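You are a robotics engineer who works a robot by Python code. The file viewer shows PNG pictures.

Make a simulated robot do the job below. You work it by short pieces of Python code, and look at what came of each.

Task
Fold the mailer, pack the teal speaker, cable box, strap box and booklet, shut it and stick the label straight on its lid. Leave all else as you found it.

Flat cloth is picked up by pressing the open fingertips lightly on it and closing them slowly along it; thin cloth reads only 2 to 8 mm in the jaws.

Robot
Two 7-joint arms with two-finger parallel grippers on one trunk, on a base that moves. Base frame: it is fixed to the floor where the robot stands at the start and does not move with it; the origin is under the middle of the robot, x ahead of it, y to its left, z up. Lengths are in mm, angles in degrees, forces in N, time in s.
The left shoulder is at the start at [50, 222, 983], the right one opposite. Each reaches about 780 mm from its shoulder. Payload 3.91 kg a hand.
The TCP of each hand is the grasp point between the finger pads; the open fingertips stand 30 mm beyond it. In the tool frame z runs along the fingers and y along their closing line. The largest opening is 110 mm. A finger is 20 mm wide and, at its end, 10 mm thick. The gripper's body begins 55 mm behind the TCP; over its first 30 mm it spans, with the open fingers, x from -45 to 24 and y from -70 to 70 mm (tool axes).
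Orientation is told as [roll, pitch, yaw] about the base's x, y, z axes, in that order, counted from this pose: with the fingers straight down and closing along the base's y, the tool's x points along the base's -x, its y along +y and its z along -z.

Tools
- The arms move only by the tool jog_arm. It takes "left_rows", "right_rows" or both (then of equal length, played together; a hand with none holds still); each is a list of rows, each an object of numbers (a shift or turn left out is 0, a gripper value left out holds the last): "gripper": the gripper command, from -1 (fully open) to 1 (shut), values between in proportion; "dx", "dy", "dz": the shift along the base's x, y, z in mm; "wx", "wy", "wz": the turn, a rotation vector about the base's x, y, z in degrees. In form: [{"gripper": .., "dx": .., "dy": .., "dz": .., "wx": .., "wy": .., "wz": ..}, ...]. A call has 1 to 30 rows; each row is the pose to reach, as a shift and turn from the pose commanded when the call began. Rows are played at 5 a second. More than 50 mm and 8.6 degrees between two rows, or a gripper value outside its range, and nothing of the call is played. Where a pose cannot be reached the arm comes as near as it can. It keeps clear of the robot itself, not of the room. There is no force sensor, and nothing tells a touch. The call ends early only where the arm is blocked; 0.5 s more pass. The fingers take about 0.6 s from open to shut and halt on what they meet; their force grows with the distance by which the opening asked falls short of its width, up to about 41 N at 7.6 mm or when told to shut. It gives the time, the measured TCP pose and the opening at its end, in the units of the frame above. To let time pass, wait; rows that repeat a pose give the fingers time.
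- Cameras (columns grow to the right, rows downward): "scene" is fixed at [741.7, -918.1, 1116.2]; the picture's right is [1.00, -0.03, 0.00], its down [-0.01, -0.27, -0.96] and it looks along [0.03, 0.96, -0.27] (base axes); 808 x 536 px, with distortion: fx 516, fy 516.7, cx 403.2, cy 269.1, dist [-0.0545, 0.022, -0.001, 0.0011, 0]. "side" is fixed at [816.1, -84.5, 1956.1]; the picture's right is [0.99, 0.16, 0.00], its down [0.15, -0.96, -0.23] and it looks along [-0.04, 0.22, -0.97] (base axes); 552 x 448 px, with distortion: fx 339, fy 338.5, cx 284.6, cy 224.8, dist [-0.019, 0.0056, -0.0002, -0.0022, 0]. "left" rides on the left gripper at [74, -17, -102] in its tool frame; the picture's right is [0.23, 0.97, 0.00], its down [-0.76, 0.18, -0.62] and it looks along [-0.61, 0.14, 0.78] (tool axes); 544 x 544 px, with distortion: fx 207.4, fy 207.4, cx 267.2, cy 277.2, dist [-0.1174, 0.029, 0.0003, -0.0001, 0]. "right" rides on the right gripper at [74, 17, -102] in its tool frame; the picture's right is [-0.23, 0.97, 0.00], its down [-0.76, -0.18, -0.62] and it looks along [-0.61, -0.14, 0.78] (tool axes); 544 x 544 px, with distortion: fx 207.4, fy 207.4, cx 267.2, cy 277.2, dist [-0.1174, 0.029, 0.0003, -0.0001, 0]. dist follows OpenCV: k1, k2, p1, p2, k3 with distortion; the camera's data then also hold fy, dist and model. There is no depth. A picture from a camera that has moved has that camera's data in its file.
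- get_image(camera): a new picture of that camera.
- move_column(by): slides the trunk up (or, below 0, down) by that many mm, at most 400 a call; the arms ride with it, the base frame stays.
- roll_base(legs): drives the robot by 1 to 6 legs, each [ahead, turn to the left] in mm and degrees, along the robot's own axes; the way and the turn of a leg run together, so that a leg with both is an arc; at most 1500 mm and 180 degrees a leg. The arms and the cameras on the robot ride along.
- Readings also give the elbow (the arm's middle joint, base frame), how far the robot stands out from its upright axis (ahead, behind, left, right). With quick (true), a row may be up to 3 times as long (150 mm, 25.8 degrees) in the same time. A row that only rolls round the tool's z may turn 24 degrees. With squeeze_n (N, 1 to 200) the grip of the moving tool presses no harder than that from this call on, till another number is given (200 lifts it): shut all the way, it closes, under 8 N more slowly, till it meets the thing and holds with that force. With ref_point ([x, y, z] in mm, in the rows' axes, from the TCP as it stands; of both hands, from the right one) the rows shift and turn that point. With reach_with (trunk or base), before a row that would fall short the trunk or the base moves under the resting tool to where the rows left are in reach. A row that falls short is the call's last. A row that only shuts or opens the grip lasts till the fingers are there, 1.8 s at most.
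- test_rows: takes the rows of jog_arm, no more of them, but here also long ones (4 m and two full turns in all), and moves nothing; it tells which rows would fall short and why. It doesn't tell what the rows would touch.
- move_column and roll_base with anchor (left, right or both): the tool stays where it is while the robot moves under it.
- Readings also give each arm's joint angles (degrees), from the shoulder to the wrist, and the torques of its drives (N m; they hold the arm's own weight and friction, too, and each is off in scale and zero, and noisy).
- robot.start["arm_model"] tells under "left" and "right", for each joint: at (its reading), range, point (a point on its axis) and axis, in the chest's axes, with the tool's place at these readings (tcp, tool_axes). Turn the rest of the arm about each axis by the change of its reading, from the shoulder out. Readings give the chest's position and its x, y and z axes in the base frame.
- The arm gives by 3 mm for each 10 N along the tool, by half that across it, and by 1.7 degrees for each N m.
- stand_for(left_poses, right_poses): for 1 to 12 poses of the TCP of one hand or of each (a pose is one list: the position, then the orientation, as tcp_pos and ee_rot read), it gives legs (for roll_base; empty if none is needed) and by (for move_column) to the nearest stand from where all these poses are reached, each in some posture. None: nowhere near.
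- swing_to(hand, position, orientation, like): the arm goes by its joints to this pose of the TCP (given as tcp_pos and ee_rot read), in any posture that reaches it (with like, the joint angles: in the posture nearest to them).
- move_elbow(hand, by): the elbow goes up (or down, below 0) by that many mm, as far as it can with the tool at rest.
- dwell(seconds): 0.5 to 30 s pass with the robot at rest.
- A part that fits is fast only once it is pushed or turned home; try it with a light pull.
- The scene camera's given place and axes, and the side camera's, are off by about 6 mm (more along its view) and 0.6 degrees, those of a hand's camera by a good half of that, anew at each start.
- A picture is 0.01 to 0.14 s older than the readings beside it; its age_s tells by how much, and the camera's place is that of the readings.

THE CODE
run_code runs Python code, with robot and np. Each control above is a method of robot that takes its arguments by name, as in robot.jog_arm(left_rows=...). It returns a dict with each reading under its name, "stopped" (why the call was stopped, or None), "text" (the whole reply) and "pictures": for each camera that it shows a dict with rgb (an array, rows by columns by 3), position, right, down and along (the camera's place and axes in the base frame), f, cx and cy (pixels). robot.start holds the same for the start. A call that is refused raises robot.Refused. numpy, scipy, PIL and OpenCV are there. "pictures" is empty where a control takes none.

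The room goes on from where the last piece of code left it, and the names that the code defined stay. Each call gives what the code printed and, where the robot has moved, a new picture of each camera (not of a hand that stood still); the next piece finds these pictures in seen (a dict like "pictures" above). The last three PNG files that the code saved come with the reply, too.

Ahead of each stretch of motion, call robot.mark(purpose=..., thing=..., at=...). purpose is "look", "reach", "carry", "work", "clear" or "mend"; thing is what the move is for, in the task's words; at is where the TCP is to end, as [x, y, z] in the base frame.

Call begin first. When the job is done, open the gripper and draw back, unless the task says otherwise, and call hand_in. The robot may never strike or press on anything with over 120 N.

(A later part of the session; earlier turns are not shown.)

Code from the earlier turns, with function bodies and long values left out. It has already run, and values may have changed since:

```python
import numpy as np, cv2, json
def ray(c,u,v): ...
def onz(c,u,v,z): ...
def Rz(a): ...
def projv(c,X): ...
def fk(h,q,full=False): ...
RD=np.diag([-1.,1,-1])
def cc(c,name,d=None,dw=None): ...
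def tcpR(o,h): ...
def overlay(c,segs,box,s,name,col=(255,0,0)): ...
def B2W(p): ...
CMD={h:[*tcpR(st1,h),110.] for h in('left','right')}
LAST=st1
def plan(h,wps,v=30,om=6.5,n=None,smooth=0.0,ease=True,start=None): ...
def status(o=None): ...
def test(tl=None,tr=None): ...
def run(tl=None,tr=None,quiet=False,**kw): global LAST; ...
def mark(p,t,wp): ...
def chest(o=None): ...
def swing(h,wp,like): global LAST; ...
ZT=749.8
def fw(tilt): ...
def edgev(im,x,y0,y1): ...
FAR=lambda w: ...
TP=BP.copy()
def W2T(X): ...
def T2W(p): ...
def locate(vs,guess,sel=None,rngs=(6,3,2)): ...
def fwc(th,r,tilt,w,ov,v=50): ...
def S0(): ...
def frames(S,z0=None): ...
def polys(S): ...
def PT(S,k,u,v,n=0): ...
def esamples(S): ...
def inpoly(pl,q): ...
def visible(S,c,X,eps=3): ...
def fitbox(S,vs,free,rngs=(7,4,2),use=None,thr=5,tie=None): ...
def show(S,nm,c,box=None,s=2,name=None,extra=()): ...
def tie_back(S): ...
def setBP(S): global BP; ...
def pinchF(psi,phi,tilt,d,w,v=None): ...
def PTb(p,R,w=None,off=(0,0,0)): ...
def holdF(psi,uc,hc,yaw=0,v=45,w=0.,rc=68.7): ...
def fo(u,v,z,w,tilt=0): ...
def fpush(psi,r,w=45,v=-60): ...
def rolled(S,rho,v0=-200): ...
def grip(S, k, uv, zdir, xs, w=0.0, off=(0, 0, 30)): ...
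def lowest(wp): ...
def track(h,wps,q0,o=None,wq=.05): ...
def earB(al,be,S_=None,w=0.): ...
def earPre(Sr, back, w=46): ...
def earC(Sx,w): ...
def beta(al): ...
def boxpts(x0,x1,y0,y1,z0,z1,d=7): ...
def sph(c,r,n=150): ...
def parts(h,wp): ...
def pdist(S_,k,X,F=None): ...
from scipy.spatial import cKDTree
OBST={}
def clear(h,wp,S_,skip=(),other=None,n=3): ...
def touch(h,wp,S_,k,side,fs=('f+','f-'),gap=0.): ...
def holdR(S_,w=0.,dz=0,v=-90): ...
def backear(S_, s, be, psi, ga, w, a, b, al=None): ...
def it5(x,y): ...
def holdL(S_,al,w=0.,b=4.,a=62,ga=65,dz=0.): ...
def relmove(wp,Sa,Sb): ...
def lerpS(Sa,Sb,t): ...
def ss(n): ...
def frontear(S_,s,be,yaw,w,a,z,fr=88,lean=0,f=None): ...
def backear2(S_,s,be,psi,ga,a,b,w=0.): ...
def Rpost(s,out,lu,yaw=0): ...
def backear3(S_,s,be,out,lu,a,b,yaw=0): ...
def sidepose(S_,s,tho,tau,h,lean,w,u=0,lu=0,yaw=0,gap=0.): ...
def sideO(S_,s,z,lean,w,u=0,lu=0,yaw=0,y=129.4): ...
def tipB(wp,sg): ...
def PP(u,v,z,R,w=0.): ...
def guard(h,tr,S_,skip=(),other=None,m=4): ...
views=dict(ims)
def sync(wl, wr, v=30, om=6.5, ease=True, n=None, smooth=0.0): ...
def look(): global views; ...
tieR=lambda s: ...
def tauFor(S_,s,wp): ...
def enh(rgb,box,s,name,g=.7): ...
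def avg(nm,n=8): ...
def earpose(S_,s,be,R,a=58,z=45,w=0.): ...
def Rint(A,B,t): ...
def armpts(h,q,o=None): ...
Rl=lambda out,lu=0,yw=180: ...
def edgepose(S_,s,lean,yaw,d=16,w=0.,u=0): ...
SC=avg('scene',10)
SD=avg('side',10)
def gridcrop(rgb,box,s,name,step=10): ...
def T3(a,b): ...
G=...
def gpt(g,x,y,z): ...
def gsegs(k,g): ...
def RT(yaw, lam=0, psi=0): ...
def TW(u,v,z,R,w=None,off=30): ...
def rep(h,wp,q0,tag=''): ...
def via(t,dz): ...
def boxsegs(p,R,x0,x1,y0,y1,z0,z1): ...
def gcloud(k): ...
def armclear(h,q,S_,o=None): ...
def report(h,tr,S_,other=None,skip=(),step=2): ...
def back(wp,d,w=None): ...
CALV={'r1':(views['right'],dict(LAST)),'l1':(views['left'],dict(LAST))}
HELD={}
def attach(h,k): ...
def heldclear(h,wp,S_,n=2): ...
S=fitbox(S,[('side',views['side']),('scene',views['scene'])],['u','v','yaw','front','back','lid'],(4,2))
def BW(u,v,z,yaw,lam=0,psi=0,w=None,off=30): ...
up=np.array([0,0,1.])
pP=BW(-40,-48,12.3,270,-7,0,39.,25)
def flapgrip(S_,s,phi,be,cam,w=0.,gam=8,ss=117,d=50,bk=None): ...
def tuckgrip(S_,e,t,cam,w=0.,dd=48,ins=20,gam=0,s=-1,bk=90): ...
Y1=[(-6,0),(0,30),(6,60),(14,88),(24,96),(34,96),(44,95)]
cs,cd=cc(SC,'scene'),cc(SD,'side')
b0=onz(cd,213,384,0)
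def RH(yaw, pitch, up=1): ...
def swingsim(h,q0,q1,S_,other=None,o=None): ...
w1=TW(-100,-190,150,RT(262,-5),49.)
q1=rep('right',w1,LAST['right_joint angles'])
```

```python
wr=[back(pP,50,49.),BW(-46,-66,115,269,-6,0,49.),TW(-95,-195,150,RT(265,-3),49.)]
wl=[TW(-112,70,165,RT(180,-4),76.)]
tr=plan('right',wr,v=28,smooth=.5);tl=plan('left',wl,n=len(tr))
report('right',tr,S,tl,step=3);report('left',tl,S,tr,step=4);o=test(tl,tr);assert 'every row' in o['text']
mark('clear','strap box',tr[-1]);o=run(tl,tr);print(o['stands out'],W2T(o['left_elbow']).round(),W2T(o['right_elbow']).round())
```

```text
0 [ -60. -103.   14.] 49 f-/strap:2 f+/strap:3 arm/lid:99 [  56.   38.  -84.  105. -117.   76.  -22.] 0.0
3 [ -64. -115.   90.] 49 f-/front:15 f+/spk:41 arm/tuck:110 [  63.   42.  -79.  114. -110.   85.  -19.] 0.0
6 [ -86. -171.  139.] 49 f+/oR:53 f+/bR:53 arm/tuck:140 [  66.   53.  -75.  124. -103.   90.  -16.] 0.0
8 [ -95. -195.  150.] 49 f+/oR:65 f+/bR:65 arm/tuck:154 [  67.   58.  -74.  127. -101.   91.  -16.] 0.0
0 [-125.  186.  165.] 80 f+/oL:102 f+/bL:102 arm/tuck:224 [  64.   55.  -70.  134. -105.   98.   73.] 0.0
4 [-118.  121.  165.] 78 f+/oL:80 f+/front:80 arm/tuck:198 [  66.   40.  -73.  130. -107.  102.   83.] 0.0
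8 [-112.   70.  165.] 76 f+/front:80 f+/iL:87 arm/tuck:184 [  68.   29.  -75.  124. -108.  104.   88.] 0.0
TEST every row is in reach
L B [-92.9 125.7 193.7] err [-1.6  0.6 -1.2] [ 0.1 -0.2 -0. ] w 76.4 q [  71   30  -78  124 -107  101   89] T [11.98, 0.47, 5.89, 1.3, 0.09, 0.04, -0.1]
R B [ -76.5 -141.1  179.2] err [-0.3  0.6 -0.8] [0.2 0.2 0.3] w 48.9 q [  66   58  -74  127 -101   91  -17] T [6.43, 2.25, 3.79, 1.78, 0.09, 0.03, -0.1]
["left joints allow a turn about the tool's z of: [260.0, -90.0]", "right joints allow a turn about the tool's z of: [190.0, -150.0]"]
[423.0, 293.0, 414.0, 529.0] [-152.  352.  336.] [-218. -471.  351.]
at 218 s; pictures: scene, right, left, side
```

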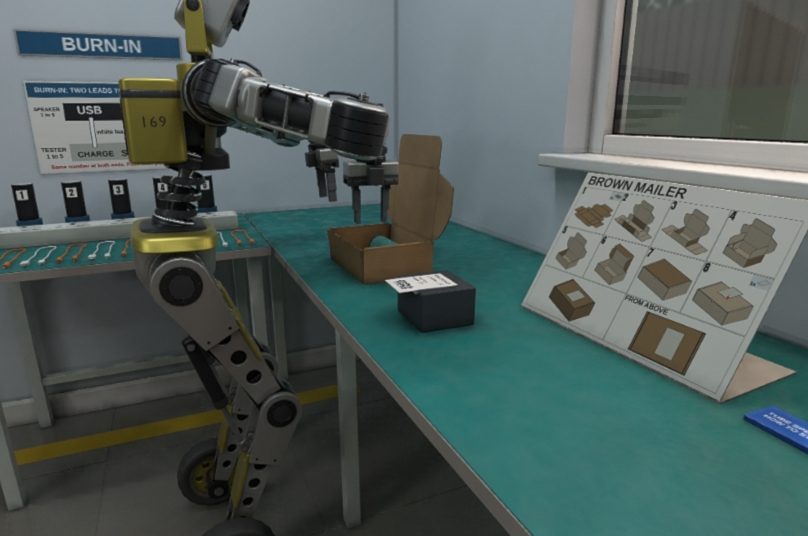

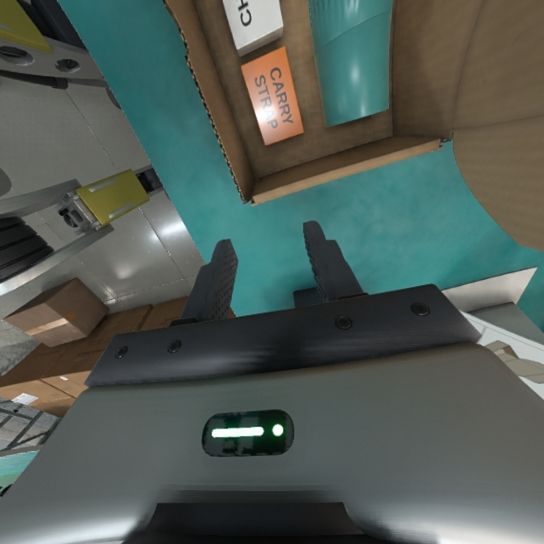

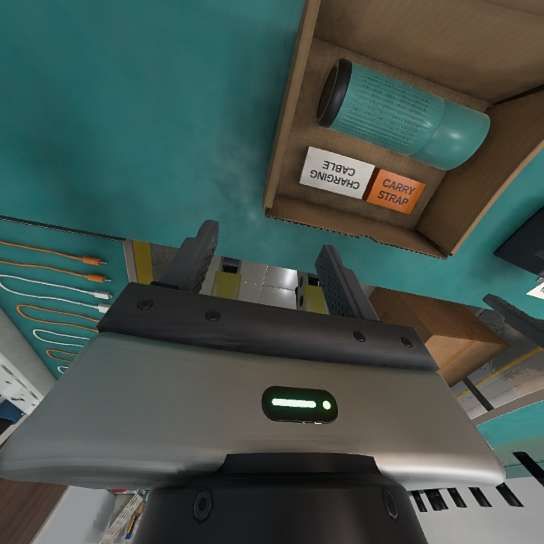

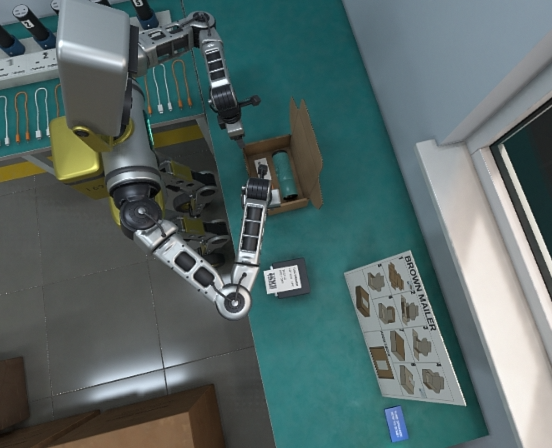

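```python
def resync(o):
    global LAST
    LAST=o
    for h in CMD: CMD[h][0],CMD[h][1]=tcpR(o,h)
    print('robot T',W2T([*o['robot x, y, heading'][:2],0])[:2].round(1),round(o['robot x, y, heading'][2]-TP[2],1),'stopped',o['stopped']);status(o)
robot.mark(purpose='reach',thing='booklet',at=[float(x) for x in T2W([168,-962,36])])
o=robot.roll_base(legs=[[-60,-88.2],[562,0]]);resync(o)
```

```text
robot T [-433.9 -546.4] -85.1 stopped None
L B [-333.6 -810.9  193.5] err [0. 0. 0.] [0. 0. 0.] w 76.4 q [  71   30  -78  124 -107  101   88] T [11.5, 0.48, 5.88, 1.16, 0.15, 0.04, -0.12]
R B [-599.7 -838.4  179.6] err [0. 0. 0.] [0. 0. 0.] w 48.9 q [  66   58  -74  127 -102   91  -16] T [6.15, 3.83, 3.91, 2.07, 0.05, -0.05, -0.07]
at 225 s; pictures: scene, right, left, side
```

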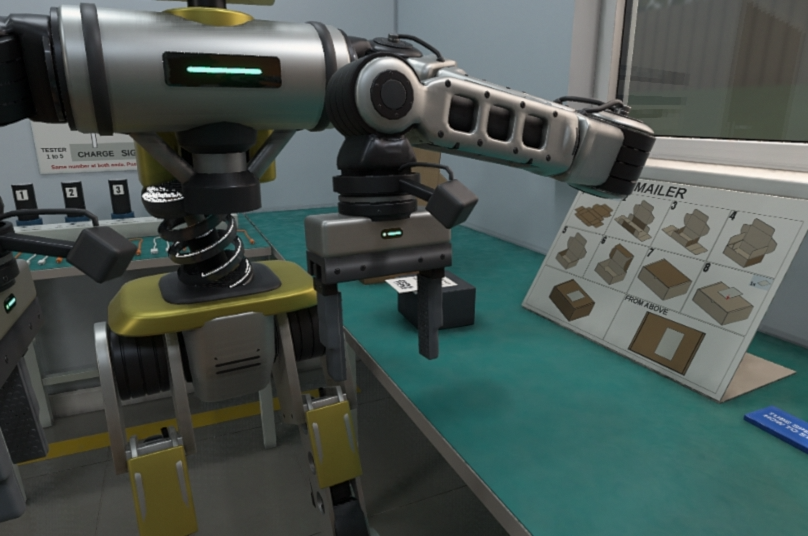

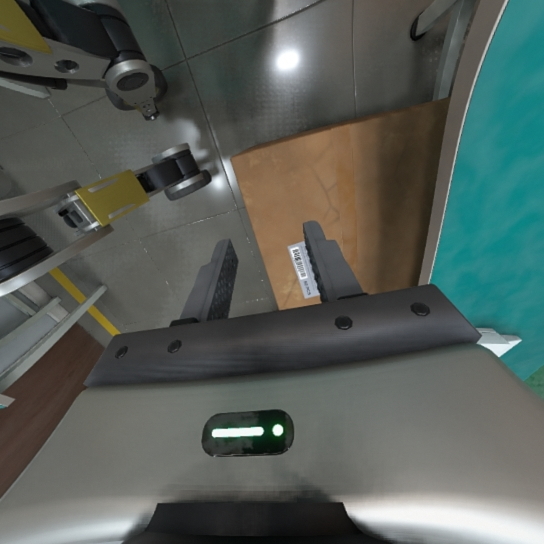

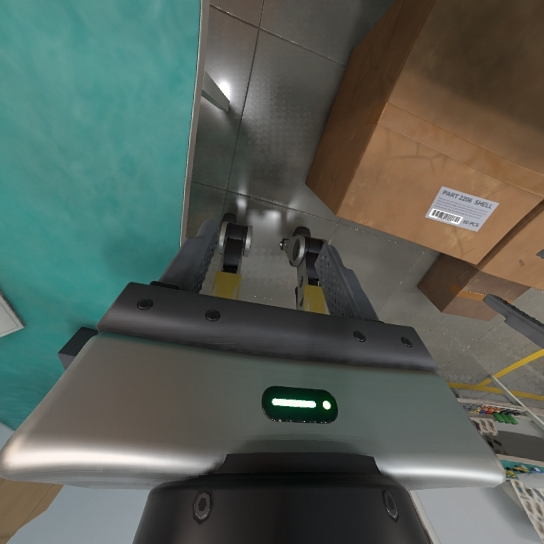

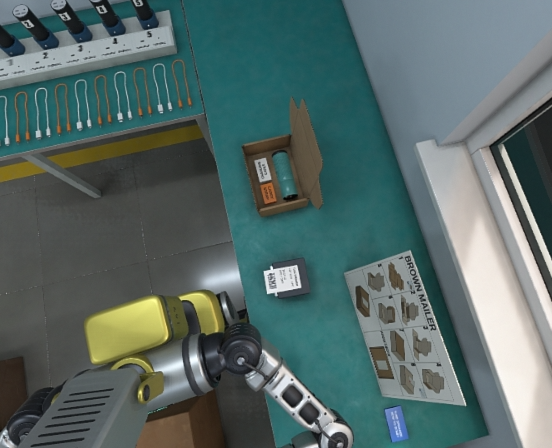

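```python
g=G['book'];RK=RT(g['yaw'],-10);gK=TW(g['u'],g['v']-3,3.0,RK,76.,off=30)
print(clear('left',gK,S,n=5))
for q0 in([60,30,-70,50,-110,70,40],[60,30,-70,50,70,-70,-130]): qk=rep('left',gK,q0,'grasp')
qL=LAST['left_joint angles'];qR=LAST['right_joint angles']
for hv in(TW(120,-945,130,RK,76.),TW(60,-930,170,RK,76.)):
    qh=rep('left',hv,qk,'hover');swingsim('left',qL,qh,S,CMD['right'])
def CH(a,l,z,yaw,w=None):
    x,y,hd=LAST['robot x, y, heading'];R=Rz(hd+yaw)@RD;p=np.array([x,y,0])+Rz(hd)@np.array([a,l,0.]);p[2]=ZT+z;return (p-R[:,2]*30,R,w)
tg=CH(375,-215,255,85,30.);q2=rep('right',tg,[70,60,-75,115,75,-90,-20]);swingsim('right',qR,q2,S,hv)
```

```text
f+/table:1 f-/table:1 f+/book:11 f-/book:11 body/card:32
grasp left [ 48.  61. -61.  46. -93.  62. -27.] 0.0 d 554.0 elbow [  47. -680.  318.] wrist [ 170. -922.  220.]
grasp left [  87.   66. -131.   70.   90.  -36. -171.] 52.1 d 503.0 elbow [  63. -686.  399.] wrist [ 109. -903.  215.]
hover left [ 120.   76. -141.   88.   90.  -58. -171.] 32.5 d 448.0 elbow [  78. -630.  446.] wrist [  86. -900.  343.]
[-343. -868.  194.] dev 0.0 body/other:101 f+/other:133
[-358. -837.  190.] dev 34.0 body/other:110 cam/other:137
[-377. -829.  209.] dev 53.0 body/other:116 cam/other:128
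[-392. -858.  241.] dev 69.0 f+/other:107 body/other:124
[-384. -925.  275.] dev 107.0 f+/other:82 f-/other:113
[ -335. -1011.   296.] dev 174.0 f+/other:146 f-/other:187
[ -241. -1084.   298.] dev 228.0 body/table:258 f-/table:262
[ -119. -1115.   277.] dev 234.0 f-/table:246 body/table:253
[-1.000e+00 -1.092e+03  2.390e+02] dev 185.0 f-/table:212 f+/table:215
[   79. -1024.   195.] dev 97.0 f+/table:160 body/card:162
[ 107. -937.  158.] dev 0.0 f-/card:93 body/card:95
hover left [ 117.   82. -126.   98.   90.  -70. -171.] 6.9 d 416.0 elbow [  83. -608.  434.] wrist [  55. -891.  386.]
[-343. -868.  194.] dev 0.0 body/other:101 f+/other:133
[-363. -838.  197.] dev 36.0 body/other:108 f+/other:135
[-386. -831.  225.] dev 64.0 body/other:114 cam/other:125
[-403. -862.  270.] dev 96.0 f+/other:90 f-/other:110
[-392. -929.  315.] dev 144.0 f+/other:84 f-/other:97
[ -339. -1013.   346.] dev 208.0 f+/other:155 f-/other:185
[ -244. -1082.   351.] dev 251.0 body/other:265 f+/other:273
[ -126. -1108.   327.] dev 245.0 f-/table:297 body/table:298
[  -20. -1081.   283.] dev 186.0 f-/table:255 f+/table:260
[   45. -1012.   233.] dev 94.0 body/card:196 f+/table:200
[  57. -924.  199.] dev 0.0 f-/card:142 body/card:146
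 right [  82.   54.  -69.  118.   93. -105.  -21.] 0.0 d 334.0 elbow [-869. -820.  399.] wrist [-616. -938.  475.]
[-609. -901.  180.] dev 0.0 f+/table:150 f-/table:150
[-529. -875.  215.] dev 89.0 f+/table:177 f-/table:189
[-467. -870.  282.] dev 161.0 f+/table:244 f-/table:268
[-433. -894.  360.] dev 203.0 body/table:311 f+/table:325
[-430. -946.  423.] dev 232.0 body/table:346 f+/table:376
[ -450. -1010.   450.] dev 245.0 body/table:361 f+/table:395
[ -484. -1063.   435.] dev 236.0 body/table:363 cam/table:387
[ -520. -1086.   388.] dev 204.0 body/table:333 f+/table:345
[ -553. -1067.   332.] dev 151.0 f+/table:285 body/table:310
[ -583. -1011.   292.] dev 81.0 f+/table:250 f-/table:273
[-616. -938.  285.] dev 0.0 f+/table:255 f-/table:255
at 225 s; pictures: none, as the robot has not moved
```

```python
RK=RT(g['yaw']-180,10);gK=TW(g['u'],g['v']-3,3.2,RK,76.,off=30);print(clear('left',gK,S,n=6))
qk=rep('left',gK,[48,61,-61,46,87,-62,-27],'grasp')
hv=TW(130,-948,125,RK,76.);qh=rep('left',hv,qk,'hover');swingsim('left',qL,qh,S,CMD['right'])
print([clear('left',w,S,n=1) for w in plan('left',[back(gK,50),gK],v=20,start=hv)])
```

```text
f+/table:1 f-/table:1 f-/book:11 f+/book:11 cam/card:31 body/card:45
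grasp left [ 48.  61. -61.  47.  87. -62. -27.] 0.0 d 554.0 elbow [  47. -680.  319.] wrist [ 169. -922.  220.]
hover left [ 53.  76. -58.  76.  85. -74. -10.] 0.0 d 487.0 elbow [  77. -628.  374.] wrist [ 132. -910.  342.]
[-343. -868.  194.] dev 0.0 body/other:101 f+/other:133
[-378. -847.  200.] dev 41.0 body/other:92 f+/other:118
[-408. -857.  238.] dev 79.0 f+/other:84 body/other:87
[-413. -911.  291.] dev 127.0 f+/other:55 f-/other:85
[-375. -996.  333.] dev 192.0 f-/other:111 f+/other:142
[ -289. -1084.   346.] dev 259.0 f-/other:232 body/other:234
[ -168. -1142.   324.] dev 284.0 cam/table:227 body/table:265
[  -41. -1148.   274.] dev 254.0 cam/table:205 body/table:235
[   60. -1104.   215.] dev 179.0 f-/table:176 cam/card:186
[  117. -1027.   170.] dev 86.0 f-/table:131 f-/book:135
[ 130. -943.  155.] dev 0.0 body/card:73 f+/card:86
['body/card:70', 'body/card:62', 'body/card:54', 'body/card:49', 'body/card:44', 'f-/book:34', 'f-/book:18', 'f+/table:6', 'f+/table:1']
at 225 s; pictures: none, as the robot has not moved
```

```python
try:
    mark('reach','booklet',hv);swing('left',hv,qh)
except robot.Refused as e: print('REFUSED',e)
look();overlay(cc(views['left'],'left'),gsegs('book',G['book']),(60,0,480,380),3,'l_o.png');
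```

```text
L B [ 137.8 -890.3  154.2] err [-0.6  0.8 -0.3] [0.1 0.2 0. ] w 76.4 q [ 56  76 -62  76  86 -74 -10] T [10.24, 6.07, 6.76, 0.41, 0.36, 0.13, -0.07]
R B [-599.7 -838.5  179.6] err [-0.  -0.1  0. ] [0. 0. 0.] w 48.9 q [  66   58  -74  128 -101   91  -16] T [6.3, 2.96, 3.79, 1.97, 0.04, -0.03, -0.05]
at 230 s; pictures: scene, left, side, l_o.png
```

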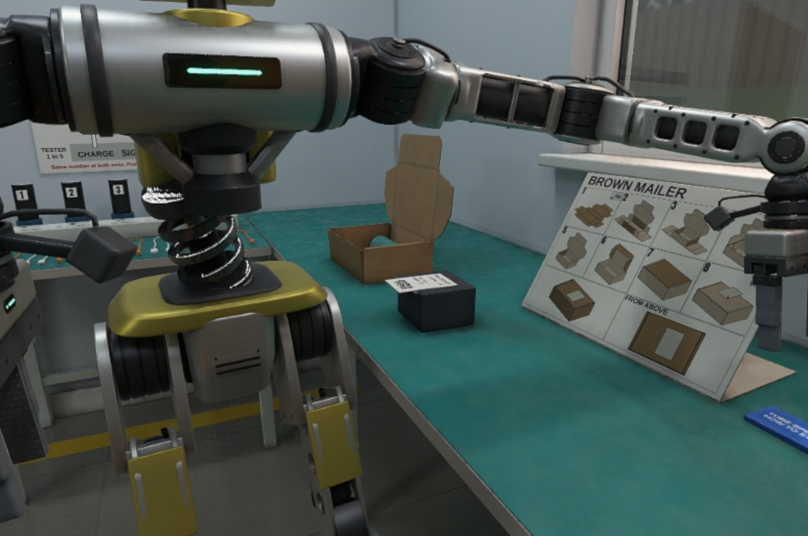

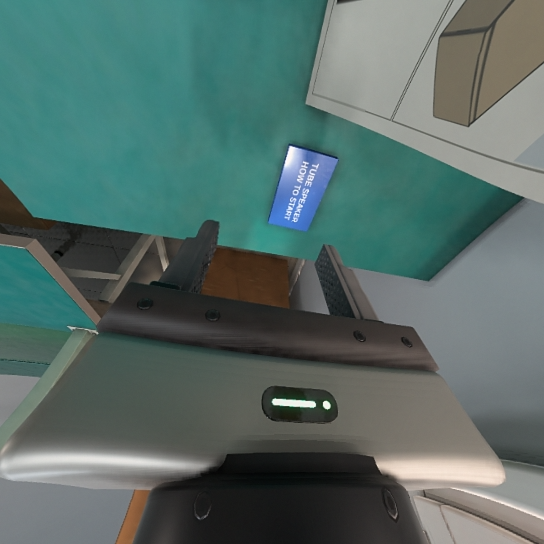

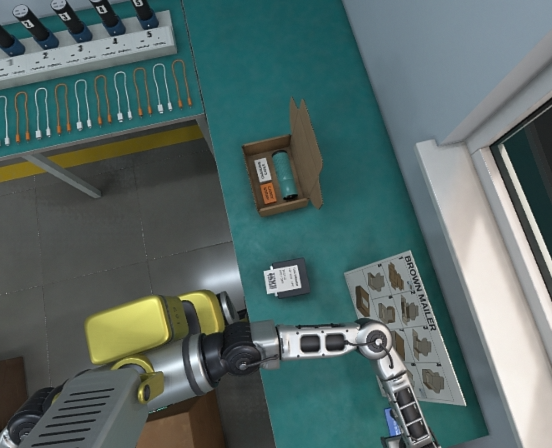

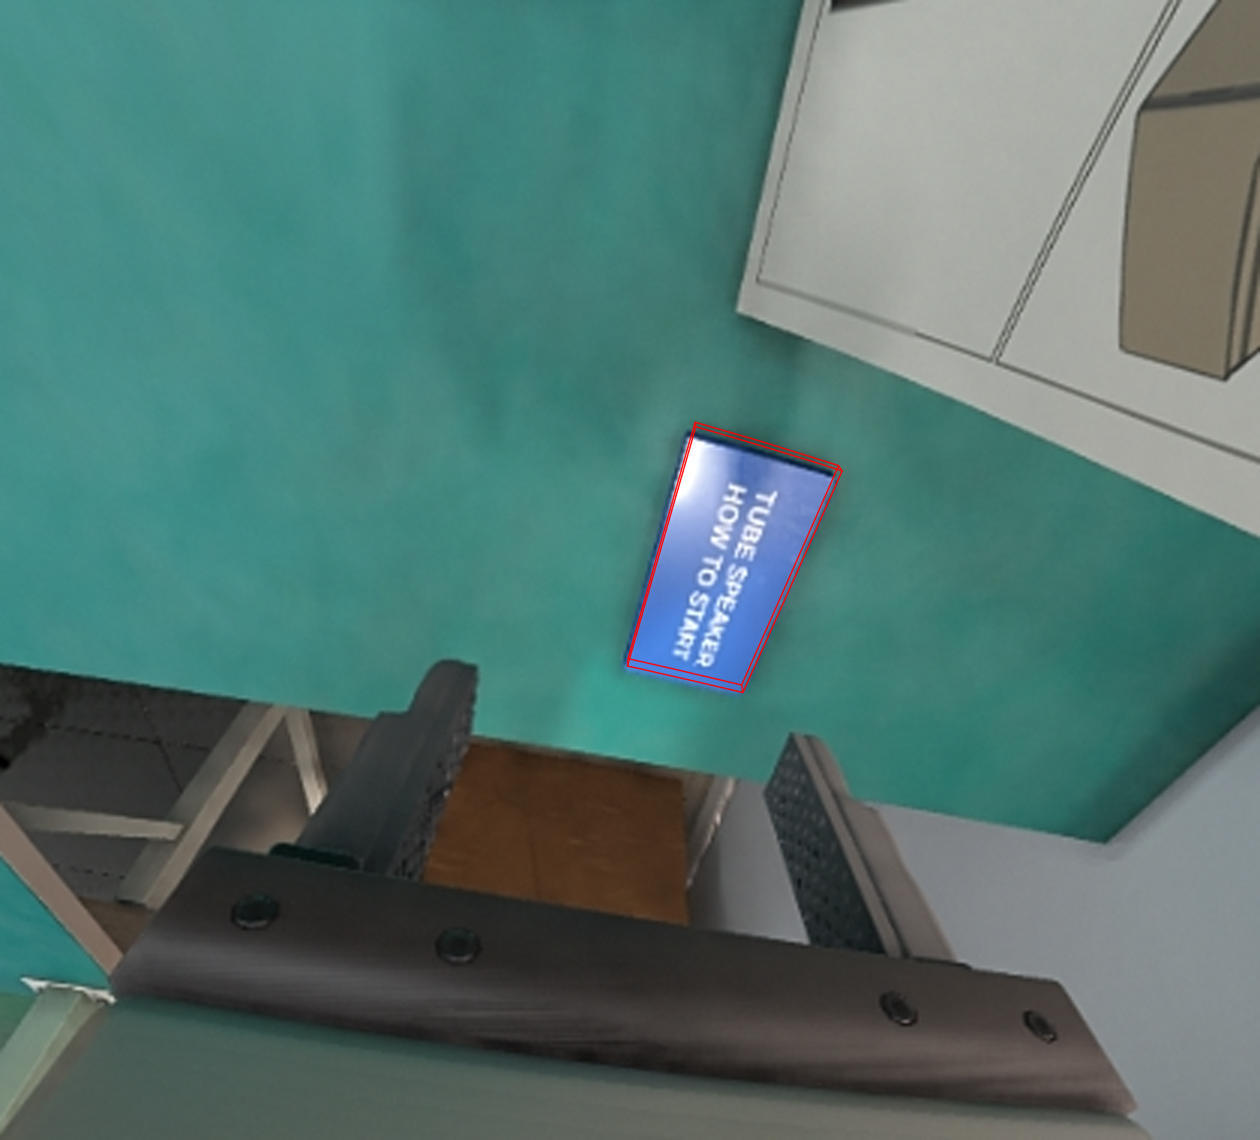

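```python
CALV['l5']=(views['left'],dict(LAST))
RK=RT(g['yaw']-180,6);gK=TW(g['u']-1,g['v']-2,1.8,RK,72.,off=30)
tl=plan('left',[back(gK,45),gK],v=20,smooth=.6);o=test(tl,None);assert 'every row' in o['text'];print([clear('left',w,S,n=1) for w in tl])
mark('reach','booklet',gK);run(tl,None)
o=run([(*gK[:2],49.)],None)
p,R=tcpR(o,'left');print('tip',W2T(p+R[:,2]*30).round(1))
look()
```

```text
TEST every row is in reach
['body/card:70', 'body/card:64', 'body/card:58', 'body/card:55', 'f+/book:50', 'f+/book:33', 'f+/book:16', 'f+/table:5', 'f+/table:1']
L B [ 176.9 -905.    32.1] err [ 2.1 -0.1  0.5] [-0. -0. -0.] w 72.1 q [ 52  58 -63  42  84 -66 -28] T [12.0, 6.65, 4.41, 0.37, 0.18, 0.1, -0.13]
R B [-599.8 -838.6  179.6] err [-0.1 -0.2  0. ] [0. 0. 0.] w 48.9 q [  66   58  -74  128 -101   91  -16] T [6.26, 2.84, 3.92, 2.08, 0.03, -0.04, -0.06]
["left joints allow a turn about the tool's z of: [140.0, -200.0]"]
L B [ 176.8 -905.4   32.1] err [ 2.  -0.5  0.5] [0.  0.  0.1] w 55.0 q [ 52  58 -63  42  84 -66 -28] T [11.07, 7.54, 4.69, 0.9, 0.37, 0.18, -0.14]
R B [-599.8 -838.6  179.6] err [-0.1 -0.2  0. ] [0. 0. 0.] w 48.9 q [  66   58  -74  128 -101   91  -16] T [6.27, 3.01, 3.85, 1.96, 0.03, -0.04, -0.06]
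["left joints allow a turn about the tool's z of: [140.0, -200.0]"]
tip [ 168.7 -959.7    2.3]
at 233 s; pictures: scene, left, side
```

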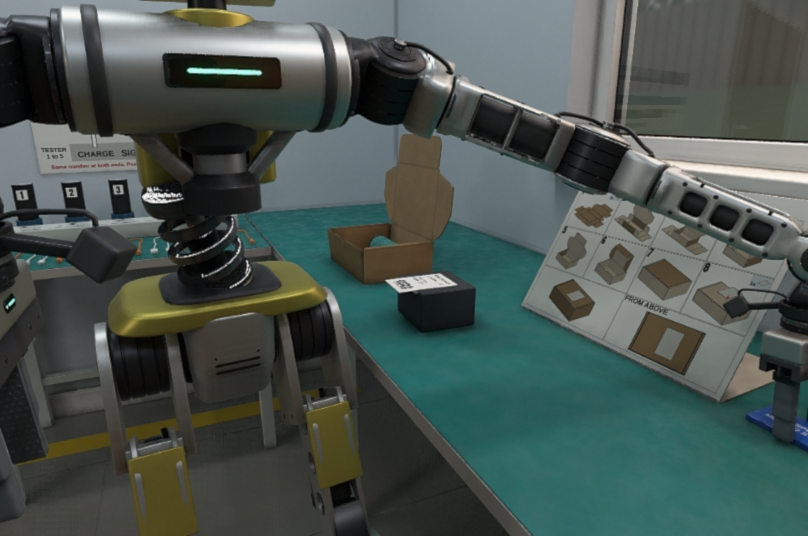

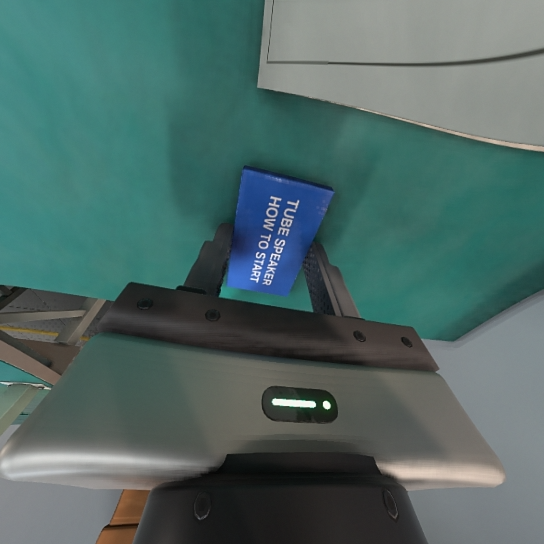

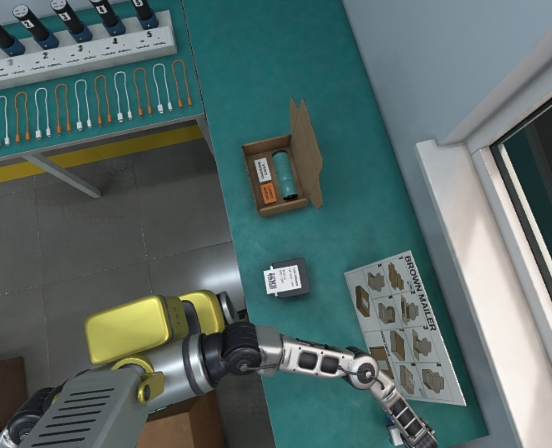

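```python
CALV['l6']=(views['left'],dict(LAST))
attach('left','book')
tg=CH(375,-215,255,85,30.);q2=rep('right',tg,[70,60,-75,115,75,-90,-20])
mark('reach','right dust flap of the lid',tg);swing('right',tg,q2)
trv=CH(395,45,170,-90,49.)
wl=[(gK[0]+up*35,RK,49.),TW(110,-965,120,RT(g['yaw']-190,5),49.),TW(-120,-960,170,RT(-135,2),49.),trv]
tl=plan('left',wl,v=34,om=6,smooth=.7);report('left',tl,S,[CMD['right']],step=3);o=test(tl,None);assert 'every row' in o['text']
mark('carry','booklet',trv);o=run(tl,None);print(o['stands out'],Rz(-o['robot x, y, heading'][2])@(np.array(o['left_elbow'])-[*o['robot x, y, heading'][:2],ZT]))
```

```text
right [  82.   54.  -69.  118.   93. -105.  -21.] 0.0 d 334.0 elbow [-869. -821.  399.] wrist [-616. -939.  475.]
L B [ 176.9 -905.2   32.1] err [ 2.1 -0.3  0.5] [0.  0.  0.1] w 54.7 q [ 51  58 -63  41  84 -66 -28] T [11.57, 7.16, 4.61, 0.84, 0.4, 0.13, -0.15]
R B [-607.9 -874.9  284. ] err [ 0.   1.3 -1. ] [0.  0.1 0.1] w 48.9 q [  84   54  -72  118   93 -104  -21] T [7.47, 0.38, 3.84, 0.21, -0.06, -0.11, -0.03]
0 [ 166. -959.   10.] 49 f+/table:9 f-/table:9 arm/card:69 [ 51.  59. -63.  44.  84. -67. -27.] 0.0
3 [ 129. -963.   91.] 49 body/card:86 f-/table:90 arm/card:134 [ 56.  68. -62.  65.  82. -77. -20.] 0.0
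6 [  44. -964.  134.] 49 f-/table:133 f+/table:134 arm/card:198 [ 60.  70. -62.  84.  81. -84. -15.] 0.0
9 [ -55. -961.  156.] 49 f-/table:155 f+/table:155 arm/card:204 [ 63.  65. -63.  98.  79. -91. -10.] 0.0
12 [-154. -956.  170.] 49 f-/table:169 f+/table:170 arm/card:222 [ 66.  55. -65. 106.  78. -97.  -8.] 0.0
15 [-255. -946.  170.] 49 f-/table:170 f+/table:170 arm/card:263 [  69.   40.  -69.  109.   77. -100.   -8.] 0.0
18 [-347. -937.  170.] 49 body/other:169 f-/table:170 arm/disp:310 [  71.   25.  -74.  106.   75. -102.  -12.] 0.0
19 [-355. -937.  170.] 49 body/other:160 f+/table:170 arm/disp:310 [  71.   23.  -74.  105.   75. -102.  -12.] 0.0
TEST every row is in reach
L B [-345.3 -879.   199.2] err [ 1.8 -1.2 -0.8] [ 0.1  0.1 -0. ] w 54.7 q [  73   24  -76  105   77 -100  -12] T [13.27, 0.25, 6.66, 1.51, 0.22, 0.05, -0.07]
R B [-607.8 -875.1  283.8] err [ 0.1  1.  -1.2] [-0.1  0.2  0.1] w 48.9 q [  84   54  -72  118   94 -104  -21] T [6.88, 1.24, 4.03, 0.66, 0.03, 0.01, -0.06]
["left joints allow a turn about the tool's z of: [160.0, -190.0]"]
[455.0, 293.0, 386.0, 518.0] [316.11435014 319.32462735 339.6       ]
at 243 s; pictures: scene, right, left, side
```

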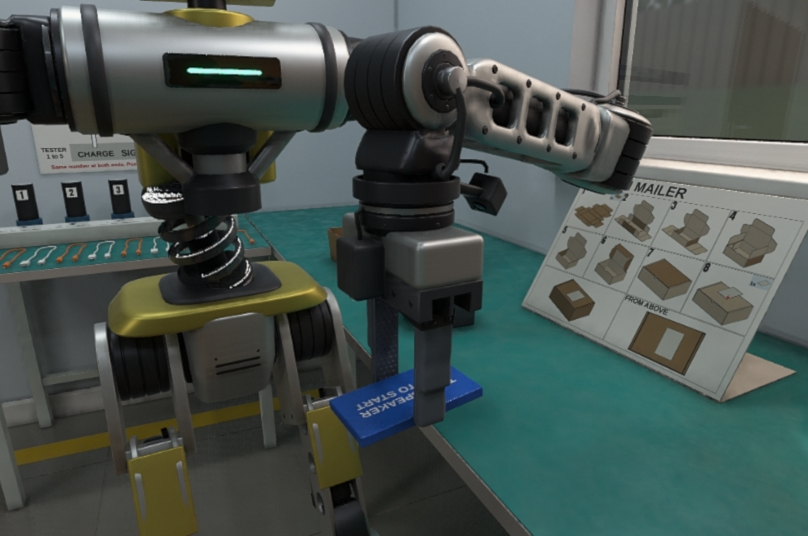

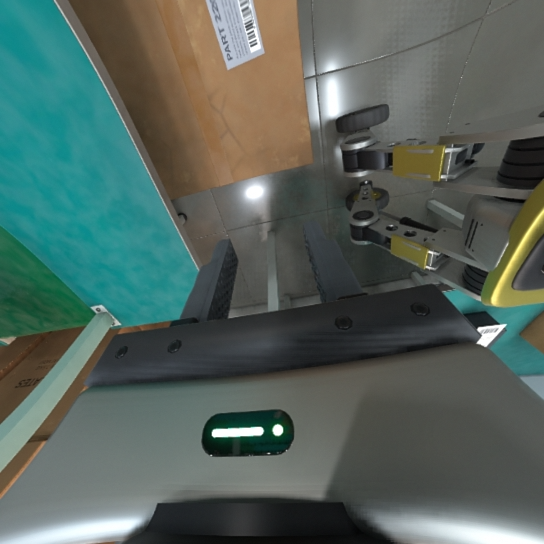

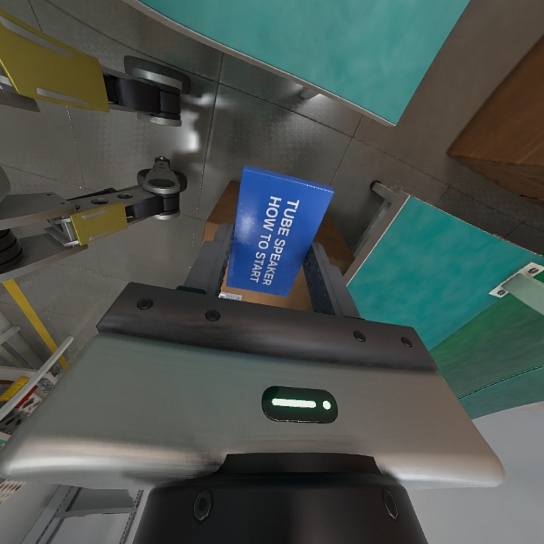

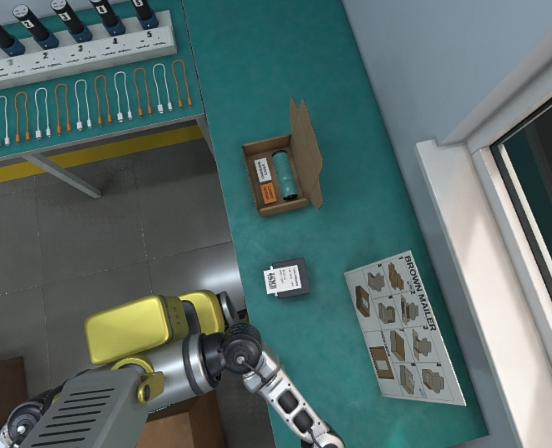

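```python
robot.mark(purpose='carry',thing='booklet',at=[float(x) for x in B2W([-39,0,54])])
o=robot.roll_base(legs=[[-496,0],[0,86]]);resync(o)
look();S2=fitbox(S,list(views.items()),['u','v','yaw','front','back','lid'],(6,3,2));show(S2,'left',views['left'],(0,0,544,400),2,'l_m.png')
```

```text
robot T [-477.9  -53.9] 0.9 stopped None
L B [-58.4  57.8 200. ] err [0. 0. 0.] [0. 0. 0.] w 54.7 q [  73   24  -76  105   77 -101  -12] T [13.4, 0.41, 6.41, 1.42, 0.18, 0.08, -0.15]
R B [ -78.8 -203.9  284.6] err [0. 0. 0.] [0. 0. 0.] w 48.9 q [  84   54  -72  118   94 -104  -21] T [6.82, 1.51, 4.11, 0.68, 0.02, 0.07, -0.06]
n [217, 188, 93, 132] med 0.5 {'u': -21.1, 'v': -52.9, 'yaw': 0.5, 'front': 85.4, 'back': 86.3, 'lid': -2.6}
at 249 s; pictures: scene, right, left, side, l_m.png
```

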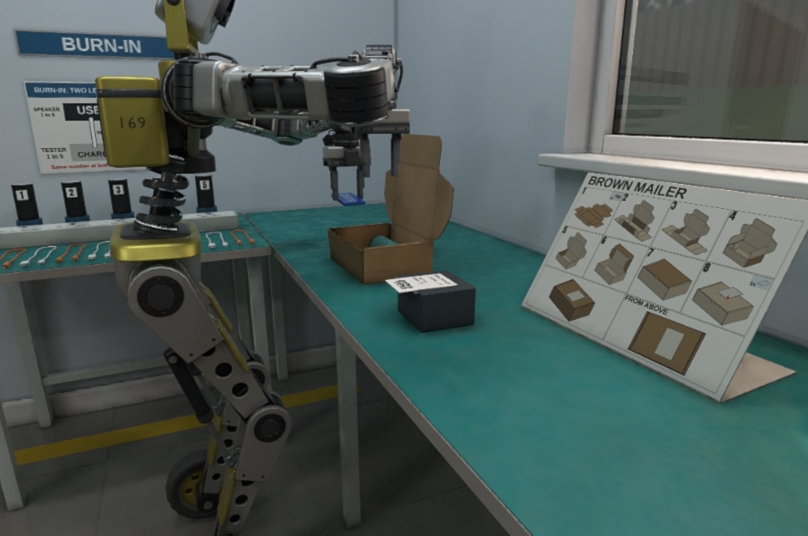

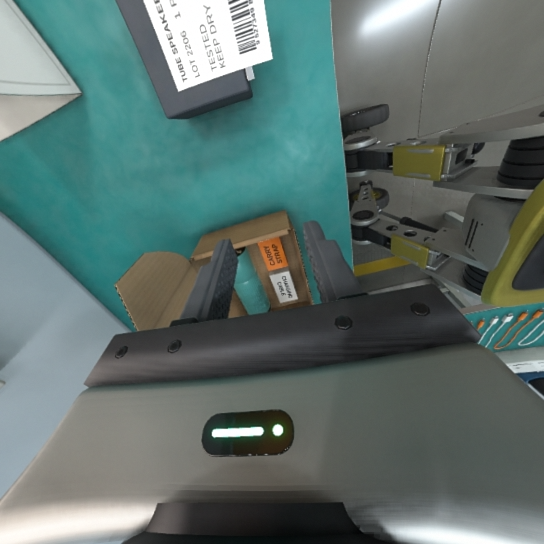

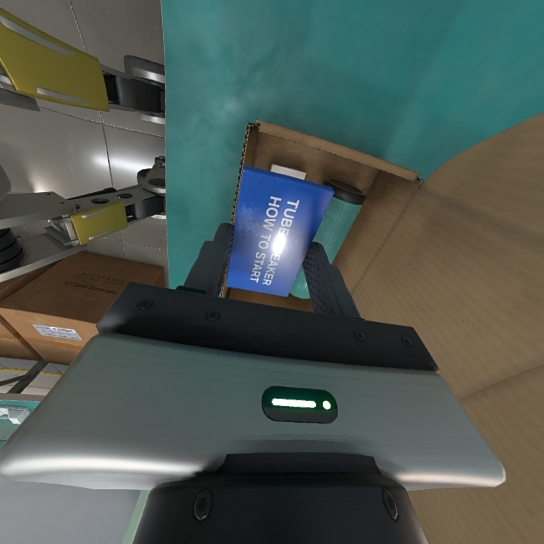

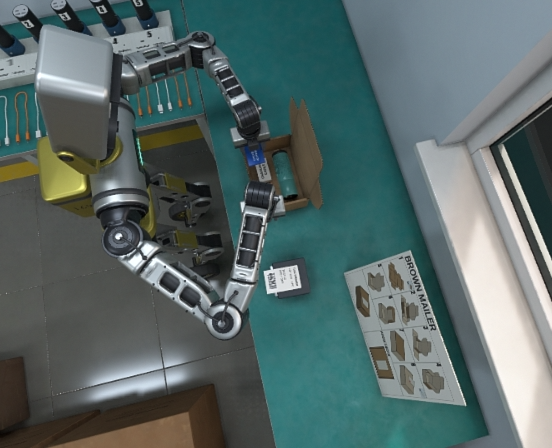

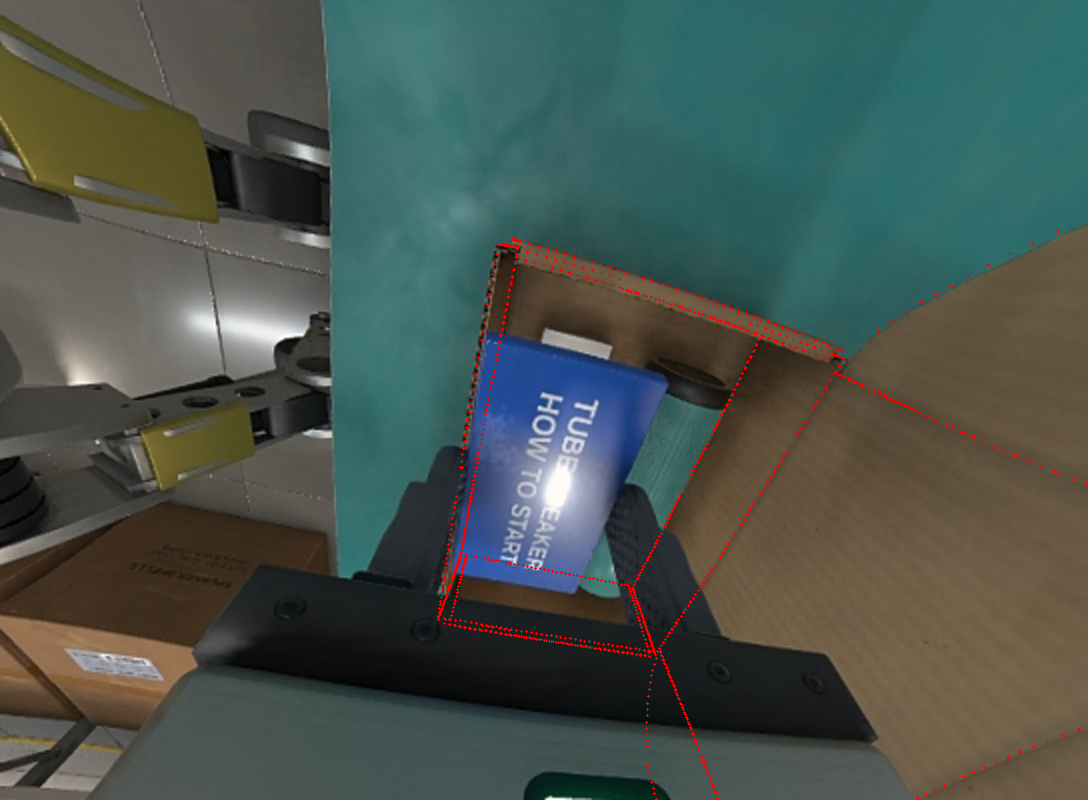

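```python
S.update(u=-21.1,v=-53.2,yaw=0.6,front=85.3,back=86,lid=-2.3);setBP(S)
pK=BW(-39.5,22,23.6,-90,6,0,49.,30)
tl=plan('left',[(pK[0]+up*85,pK[1],49.),pK],v=20,smooth=.5);print([clear('left',w,S,(),CMD['right'],1) for w in tl],[heldclear('left',w,S,1) for w in tl],clear('left',(*pK[:2],60.),S,n=3))
o=test(tl,None);assert 'every row' in o['text']
mark('carry','booklet',pK);run(tl,None)
mark('clear','booklet',pK);run([(*pK[:2],60.)],None)
G['book'].update(zip(('u','v'),W2T(B2W([-39.5,24,0]))[:2]),yaw=S['yaw']+90);OBST['book']=cKDTree(gcloud('book')+[0,0,20.2]);HELD.pop('left')
ph0=S['back']+S['lid']-90
fL=flapgrip(S,1,ph0,0,1,30.,gam=10)[0];fR=flapgrip(S,-1,ph0,0,1,30.,gam=10)[0]
wl=[(pK[0]+up*50,pK[1],60.),BW(-36,40,125,-90,7,0,56.),BW(10,150,225,-90,9,0,40.),BW(75,182,268,-90,10,-3,30.),back(fL,58)]
wr=[BW(30,-200,275,90,8,2,30.),back(fR,58)]
tl=plan('left',wl,v=32,smooth=.6);tr=plan('right',wr,n=10,smooth=.5);tr=[tuple(CMD['right'])]*(len(tl)-10)+tr
report('left',tl,S,tr,step=2);report('right',tr[-10:],S,tl[-10:],step=3);test(tl,tr);
```

```text
['f-/front:81', 'f-/front:68', 'f-/front:52', 'f-/front:37', 'f-/front:24', 'f-/front:18', 'f-/front:13', 'f-/front:11', 'f+/cable:7', 'f+/cable:3'] ['front:75', 'front:64', 'front:50', 'front:38', 'front:28', 'front:24', 'front:22', 'spk:19', 'cable:6', 'cable:1'] f-/front:2 f+/spk:3 f+/cable:5
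TEST every row is in reach
L B [-38.8  24.9  56.5] err [ 0.7 -0.2  3.1] [ 0.1 -0.1 -0.1] w 54.7 q [ 59  19 -83  89  63 -81 -22] T [11.82, -0.73, 5.44, 2.02, 0.06, 0.43, -0.13]
R B [ -78.1 -204.5  284.8] err [-0.2  0.3  0.2] [-0.  -0.1  0. ] w 48.9 q [  84   54  -72  118   94 -104  -21] T [6.95, 1.17, 3.99, 0.67, -0.02, 0.07, -0.06]
["left joints allow a turn about the tool's z of: [150.0, -230.0]"]
L B [-38.7  24.3  52.8] err [ 0.8 -0.8 -0.6] [ 0.1 -0.1 -0.1] w 59.8 q [ 59  19 -83  89  63 -80 -22] T [13.11, -0.39, 6.05, 2.82, 0.24, 0.14, -0.05]
R B [ -77.8 -204.6  284.5] err [ 0.1  0.2 -0.1] [0. 0. 0.] w 48.9 q [  84   54  -72  118   94 -104  -21] T [7.48, 0.86, 4.1, 0.55, 0.04, -0.01, -0.05]
["left joints allow a turn about the tool's z of: [150.0, -230.0]"]
0 [-61. -32.  31.] 60 f-/front:2 f+/spk:5 arm/lid:100 [ 60.  19. -82.  90.  64. -82. -21.] 0.0
2 [-60. -27.  83.] 59 f-/front:14 f+/spk:30 arm/tuck:104 [ 64.  21. -79.  95.  68. -87. -19.] 0.0
4 [-53.  -2. 134.] 54 f-/front:54 body/lid:67 arm/tuck:101 [ 68.  26. -75.  99.  74. -91. -21.] 0.0
6 [-36.  40. 173.] 48 body/lid:55 body/dL:55 arm/tuck:99 [ 71.  32. -71. 100.  79. -94. -26.] 0.0
8 [-18.  82. 211.] 42 body/tuck:43 body/lid:60 arm/tuck:118 [ 75.  37. -67.  97.  84. -98. -32.] 0.0
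10 [ 18. 112. 245.] 35 f+/dL:42 body/tuck:48 arm/tuck:137 [  79.   37.  -65.   89.   86. -100.  -40.] 0.0
12 [ 65. 127. 262.] 30 f+/dL:33 f-/dL:49 arm/tuck:142 [  83.   31.  -65.   71.   85. -102.  -51.] 0.0
14 [ 89. 125. 257.] 30 f-/dL:31 f+/dL:31 arm/tuck:133 [  86.   22.  -67.   51.   86. -105.  -60.] 0.0
0 [ -91. -259.  256.] 48 body/tuck:141 f-/dR:148 arm/tuck:212 [  84.   54.  -71.  117.   94. -104.  -22.] 0.0
3 [ -23. -255.  269.] 36 f-/dR:95 body/tuck:101 arm/tuck:188 [  85.   49.  -70.  101.   92. -101.  -36.] 0.0
6 [  48. -242.  267.] 30 f-/dR:43 body/tuck:64 arm/tuck:156 [  87.   37.  -71.   77.   92. -101.  -49.] 0.0
9 [  92. -229.  257.] 30 f-/dR:31 f+/dR:31 arm/tuck:140 [  89.   25.  -73.   52.   91. -103.  -60.] 0.0
TEST every row is in reach
at 252 s; pictures: scene, left, side
```

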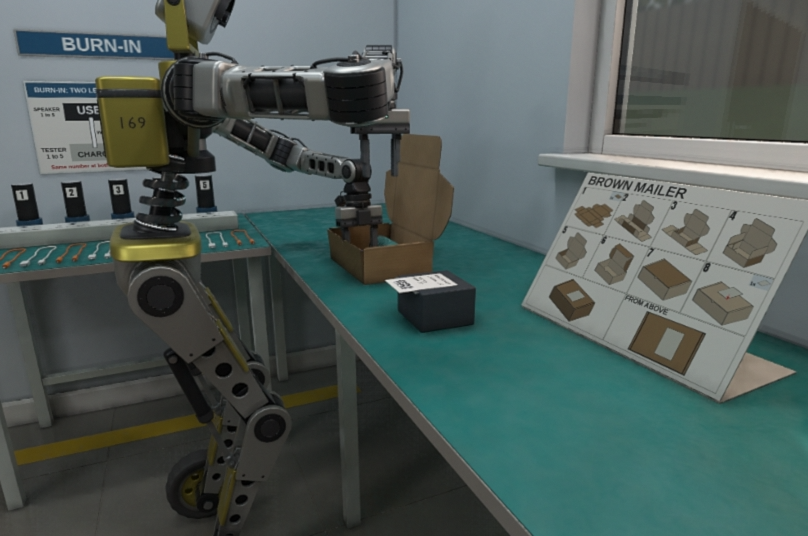

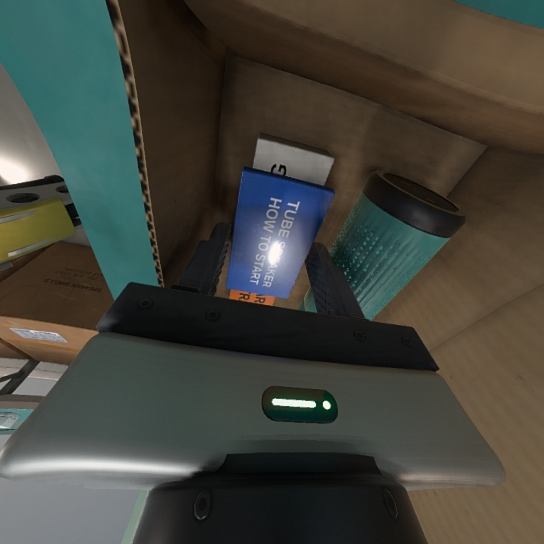

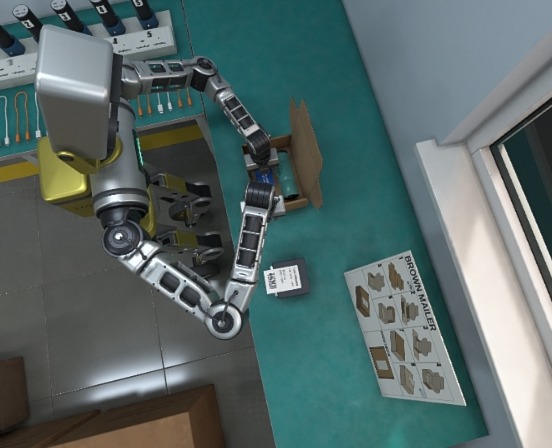

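```python
mark('reach','dust flaps of the lid',tl[-1]);run(tl,tr)
look();S2=fitbox(S,list(views.items()),['u','v','yaw','front','back','lid','dL','dR','tuck'],(6,3,2))
show(S2,'left',views['left'],(100,60,460,360),3,'l_m.png');show(S2,'right',views['right'],(100,60,460,360),3,'r_m.png');SD2=avg('side',6);enh(SD2['rgb'],(230,90,340,225),8,'s_z.png')
```

```text
L B [114.9 183.4 287.4] err [0.1 1.1 1.2] [-0.1  0.  -0.2] w 29.9 q [  87   22  -68   51   87 -105  -60] T [17.19, 0.57, 5.11, 1.74, 0.38, 0.11, -0.06]
R B [ 116.7 -181.1  285.6] err [ 1.8  1.1 -0.6] [ 0.2 -0.1 -0.2] w 30.0 q [  88   24  -72   52   90 -103  -60] T [10.96, 1.04, 3.39, 2.29, 0.16, 0.1, -0.03]
["left joints allow a turn about the tool's z of: [110.0, -230.0]", "right joints allow a turn about the tool's z of: [230.0, -110.0]"]
n [218, 264, 165, 195] med 0.51 {'u': -18.8, 'v': -53.8, 'yaw': 0.1, 'front': 83.2, 'back': 89.6, 'lid': -6.2, 'dL': -0.4, 'dR': 0.9, 'tuck': -0.7}
at 256 s; pictures: scene, right, left, side, l_m.png, r_m.png, s_z.png
```

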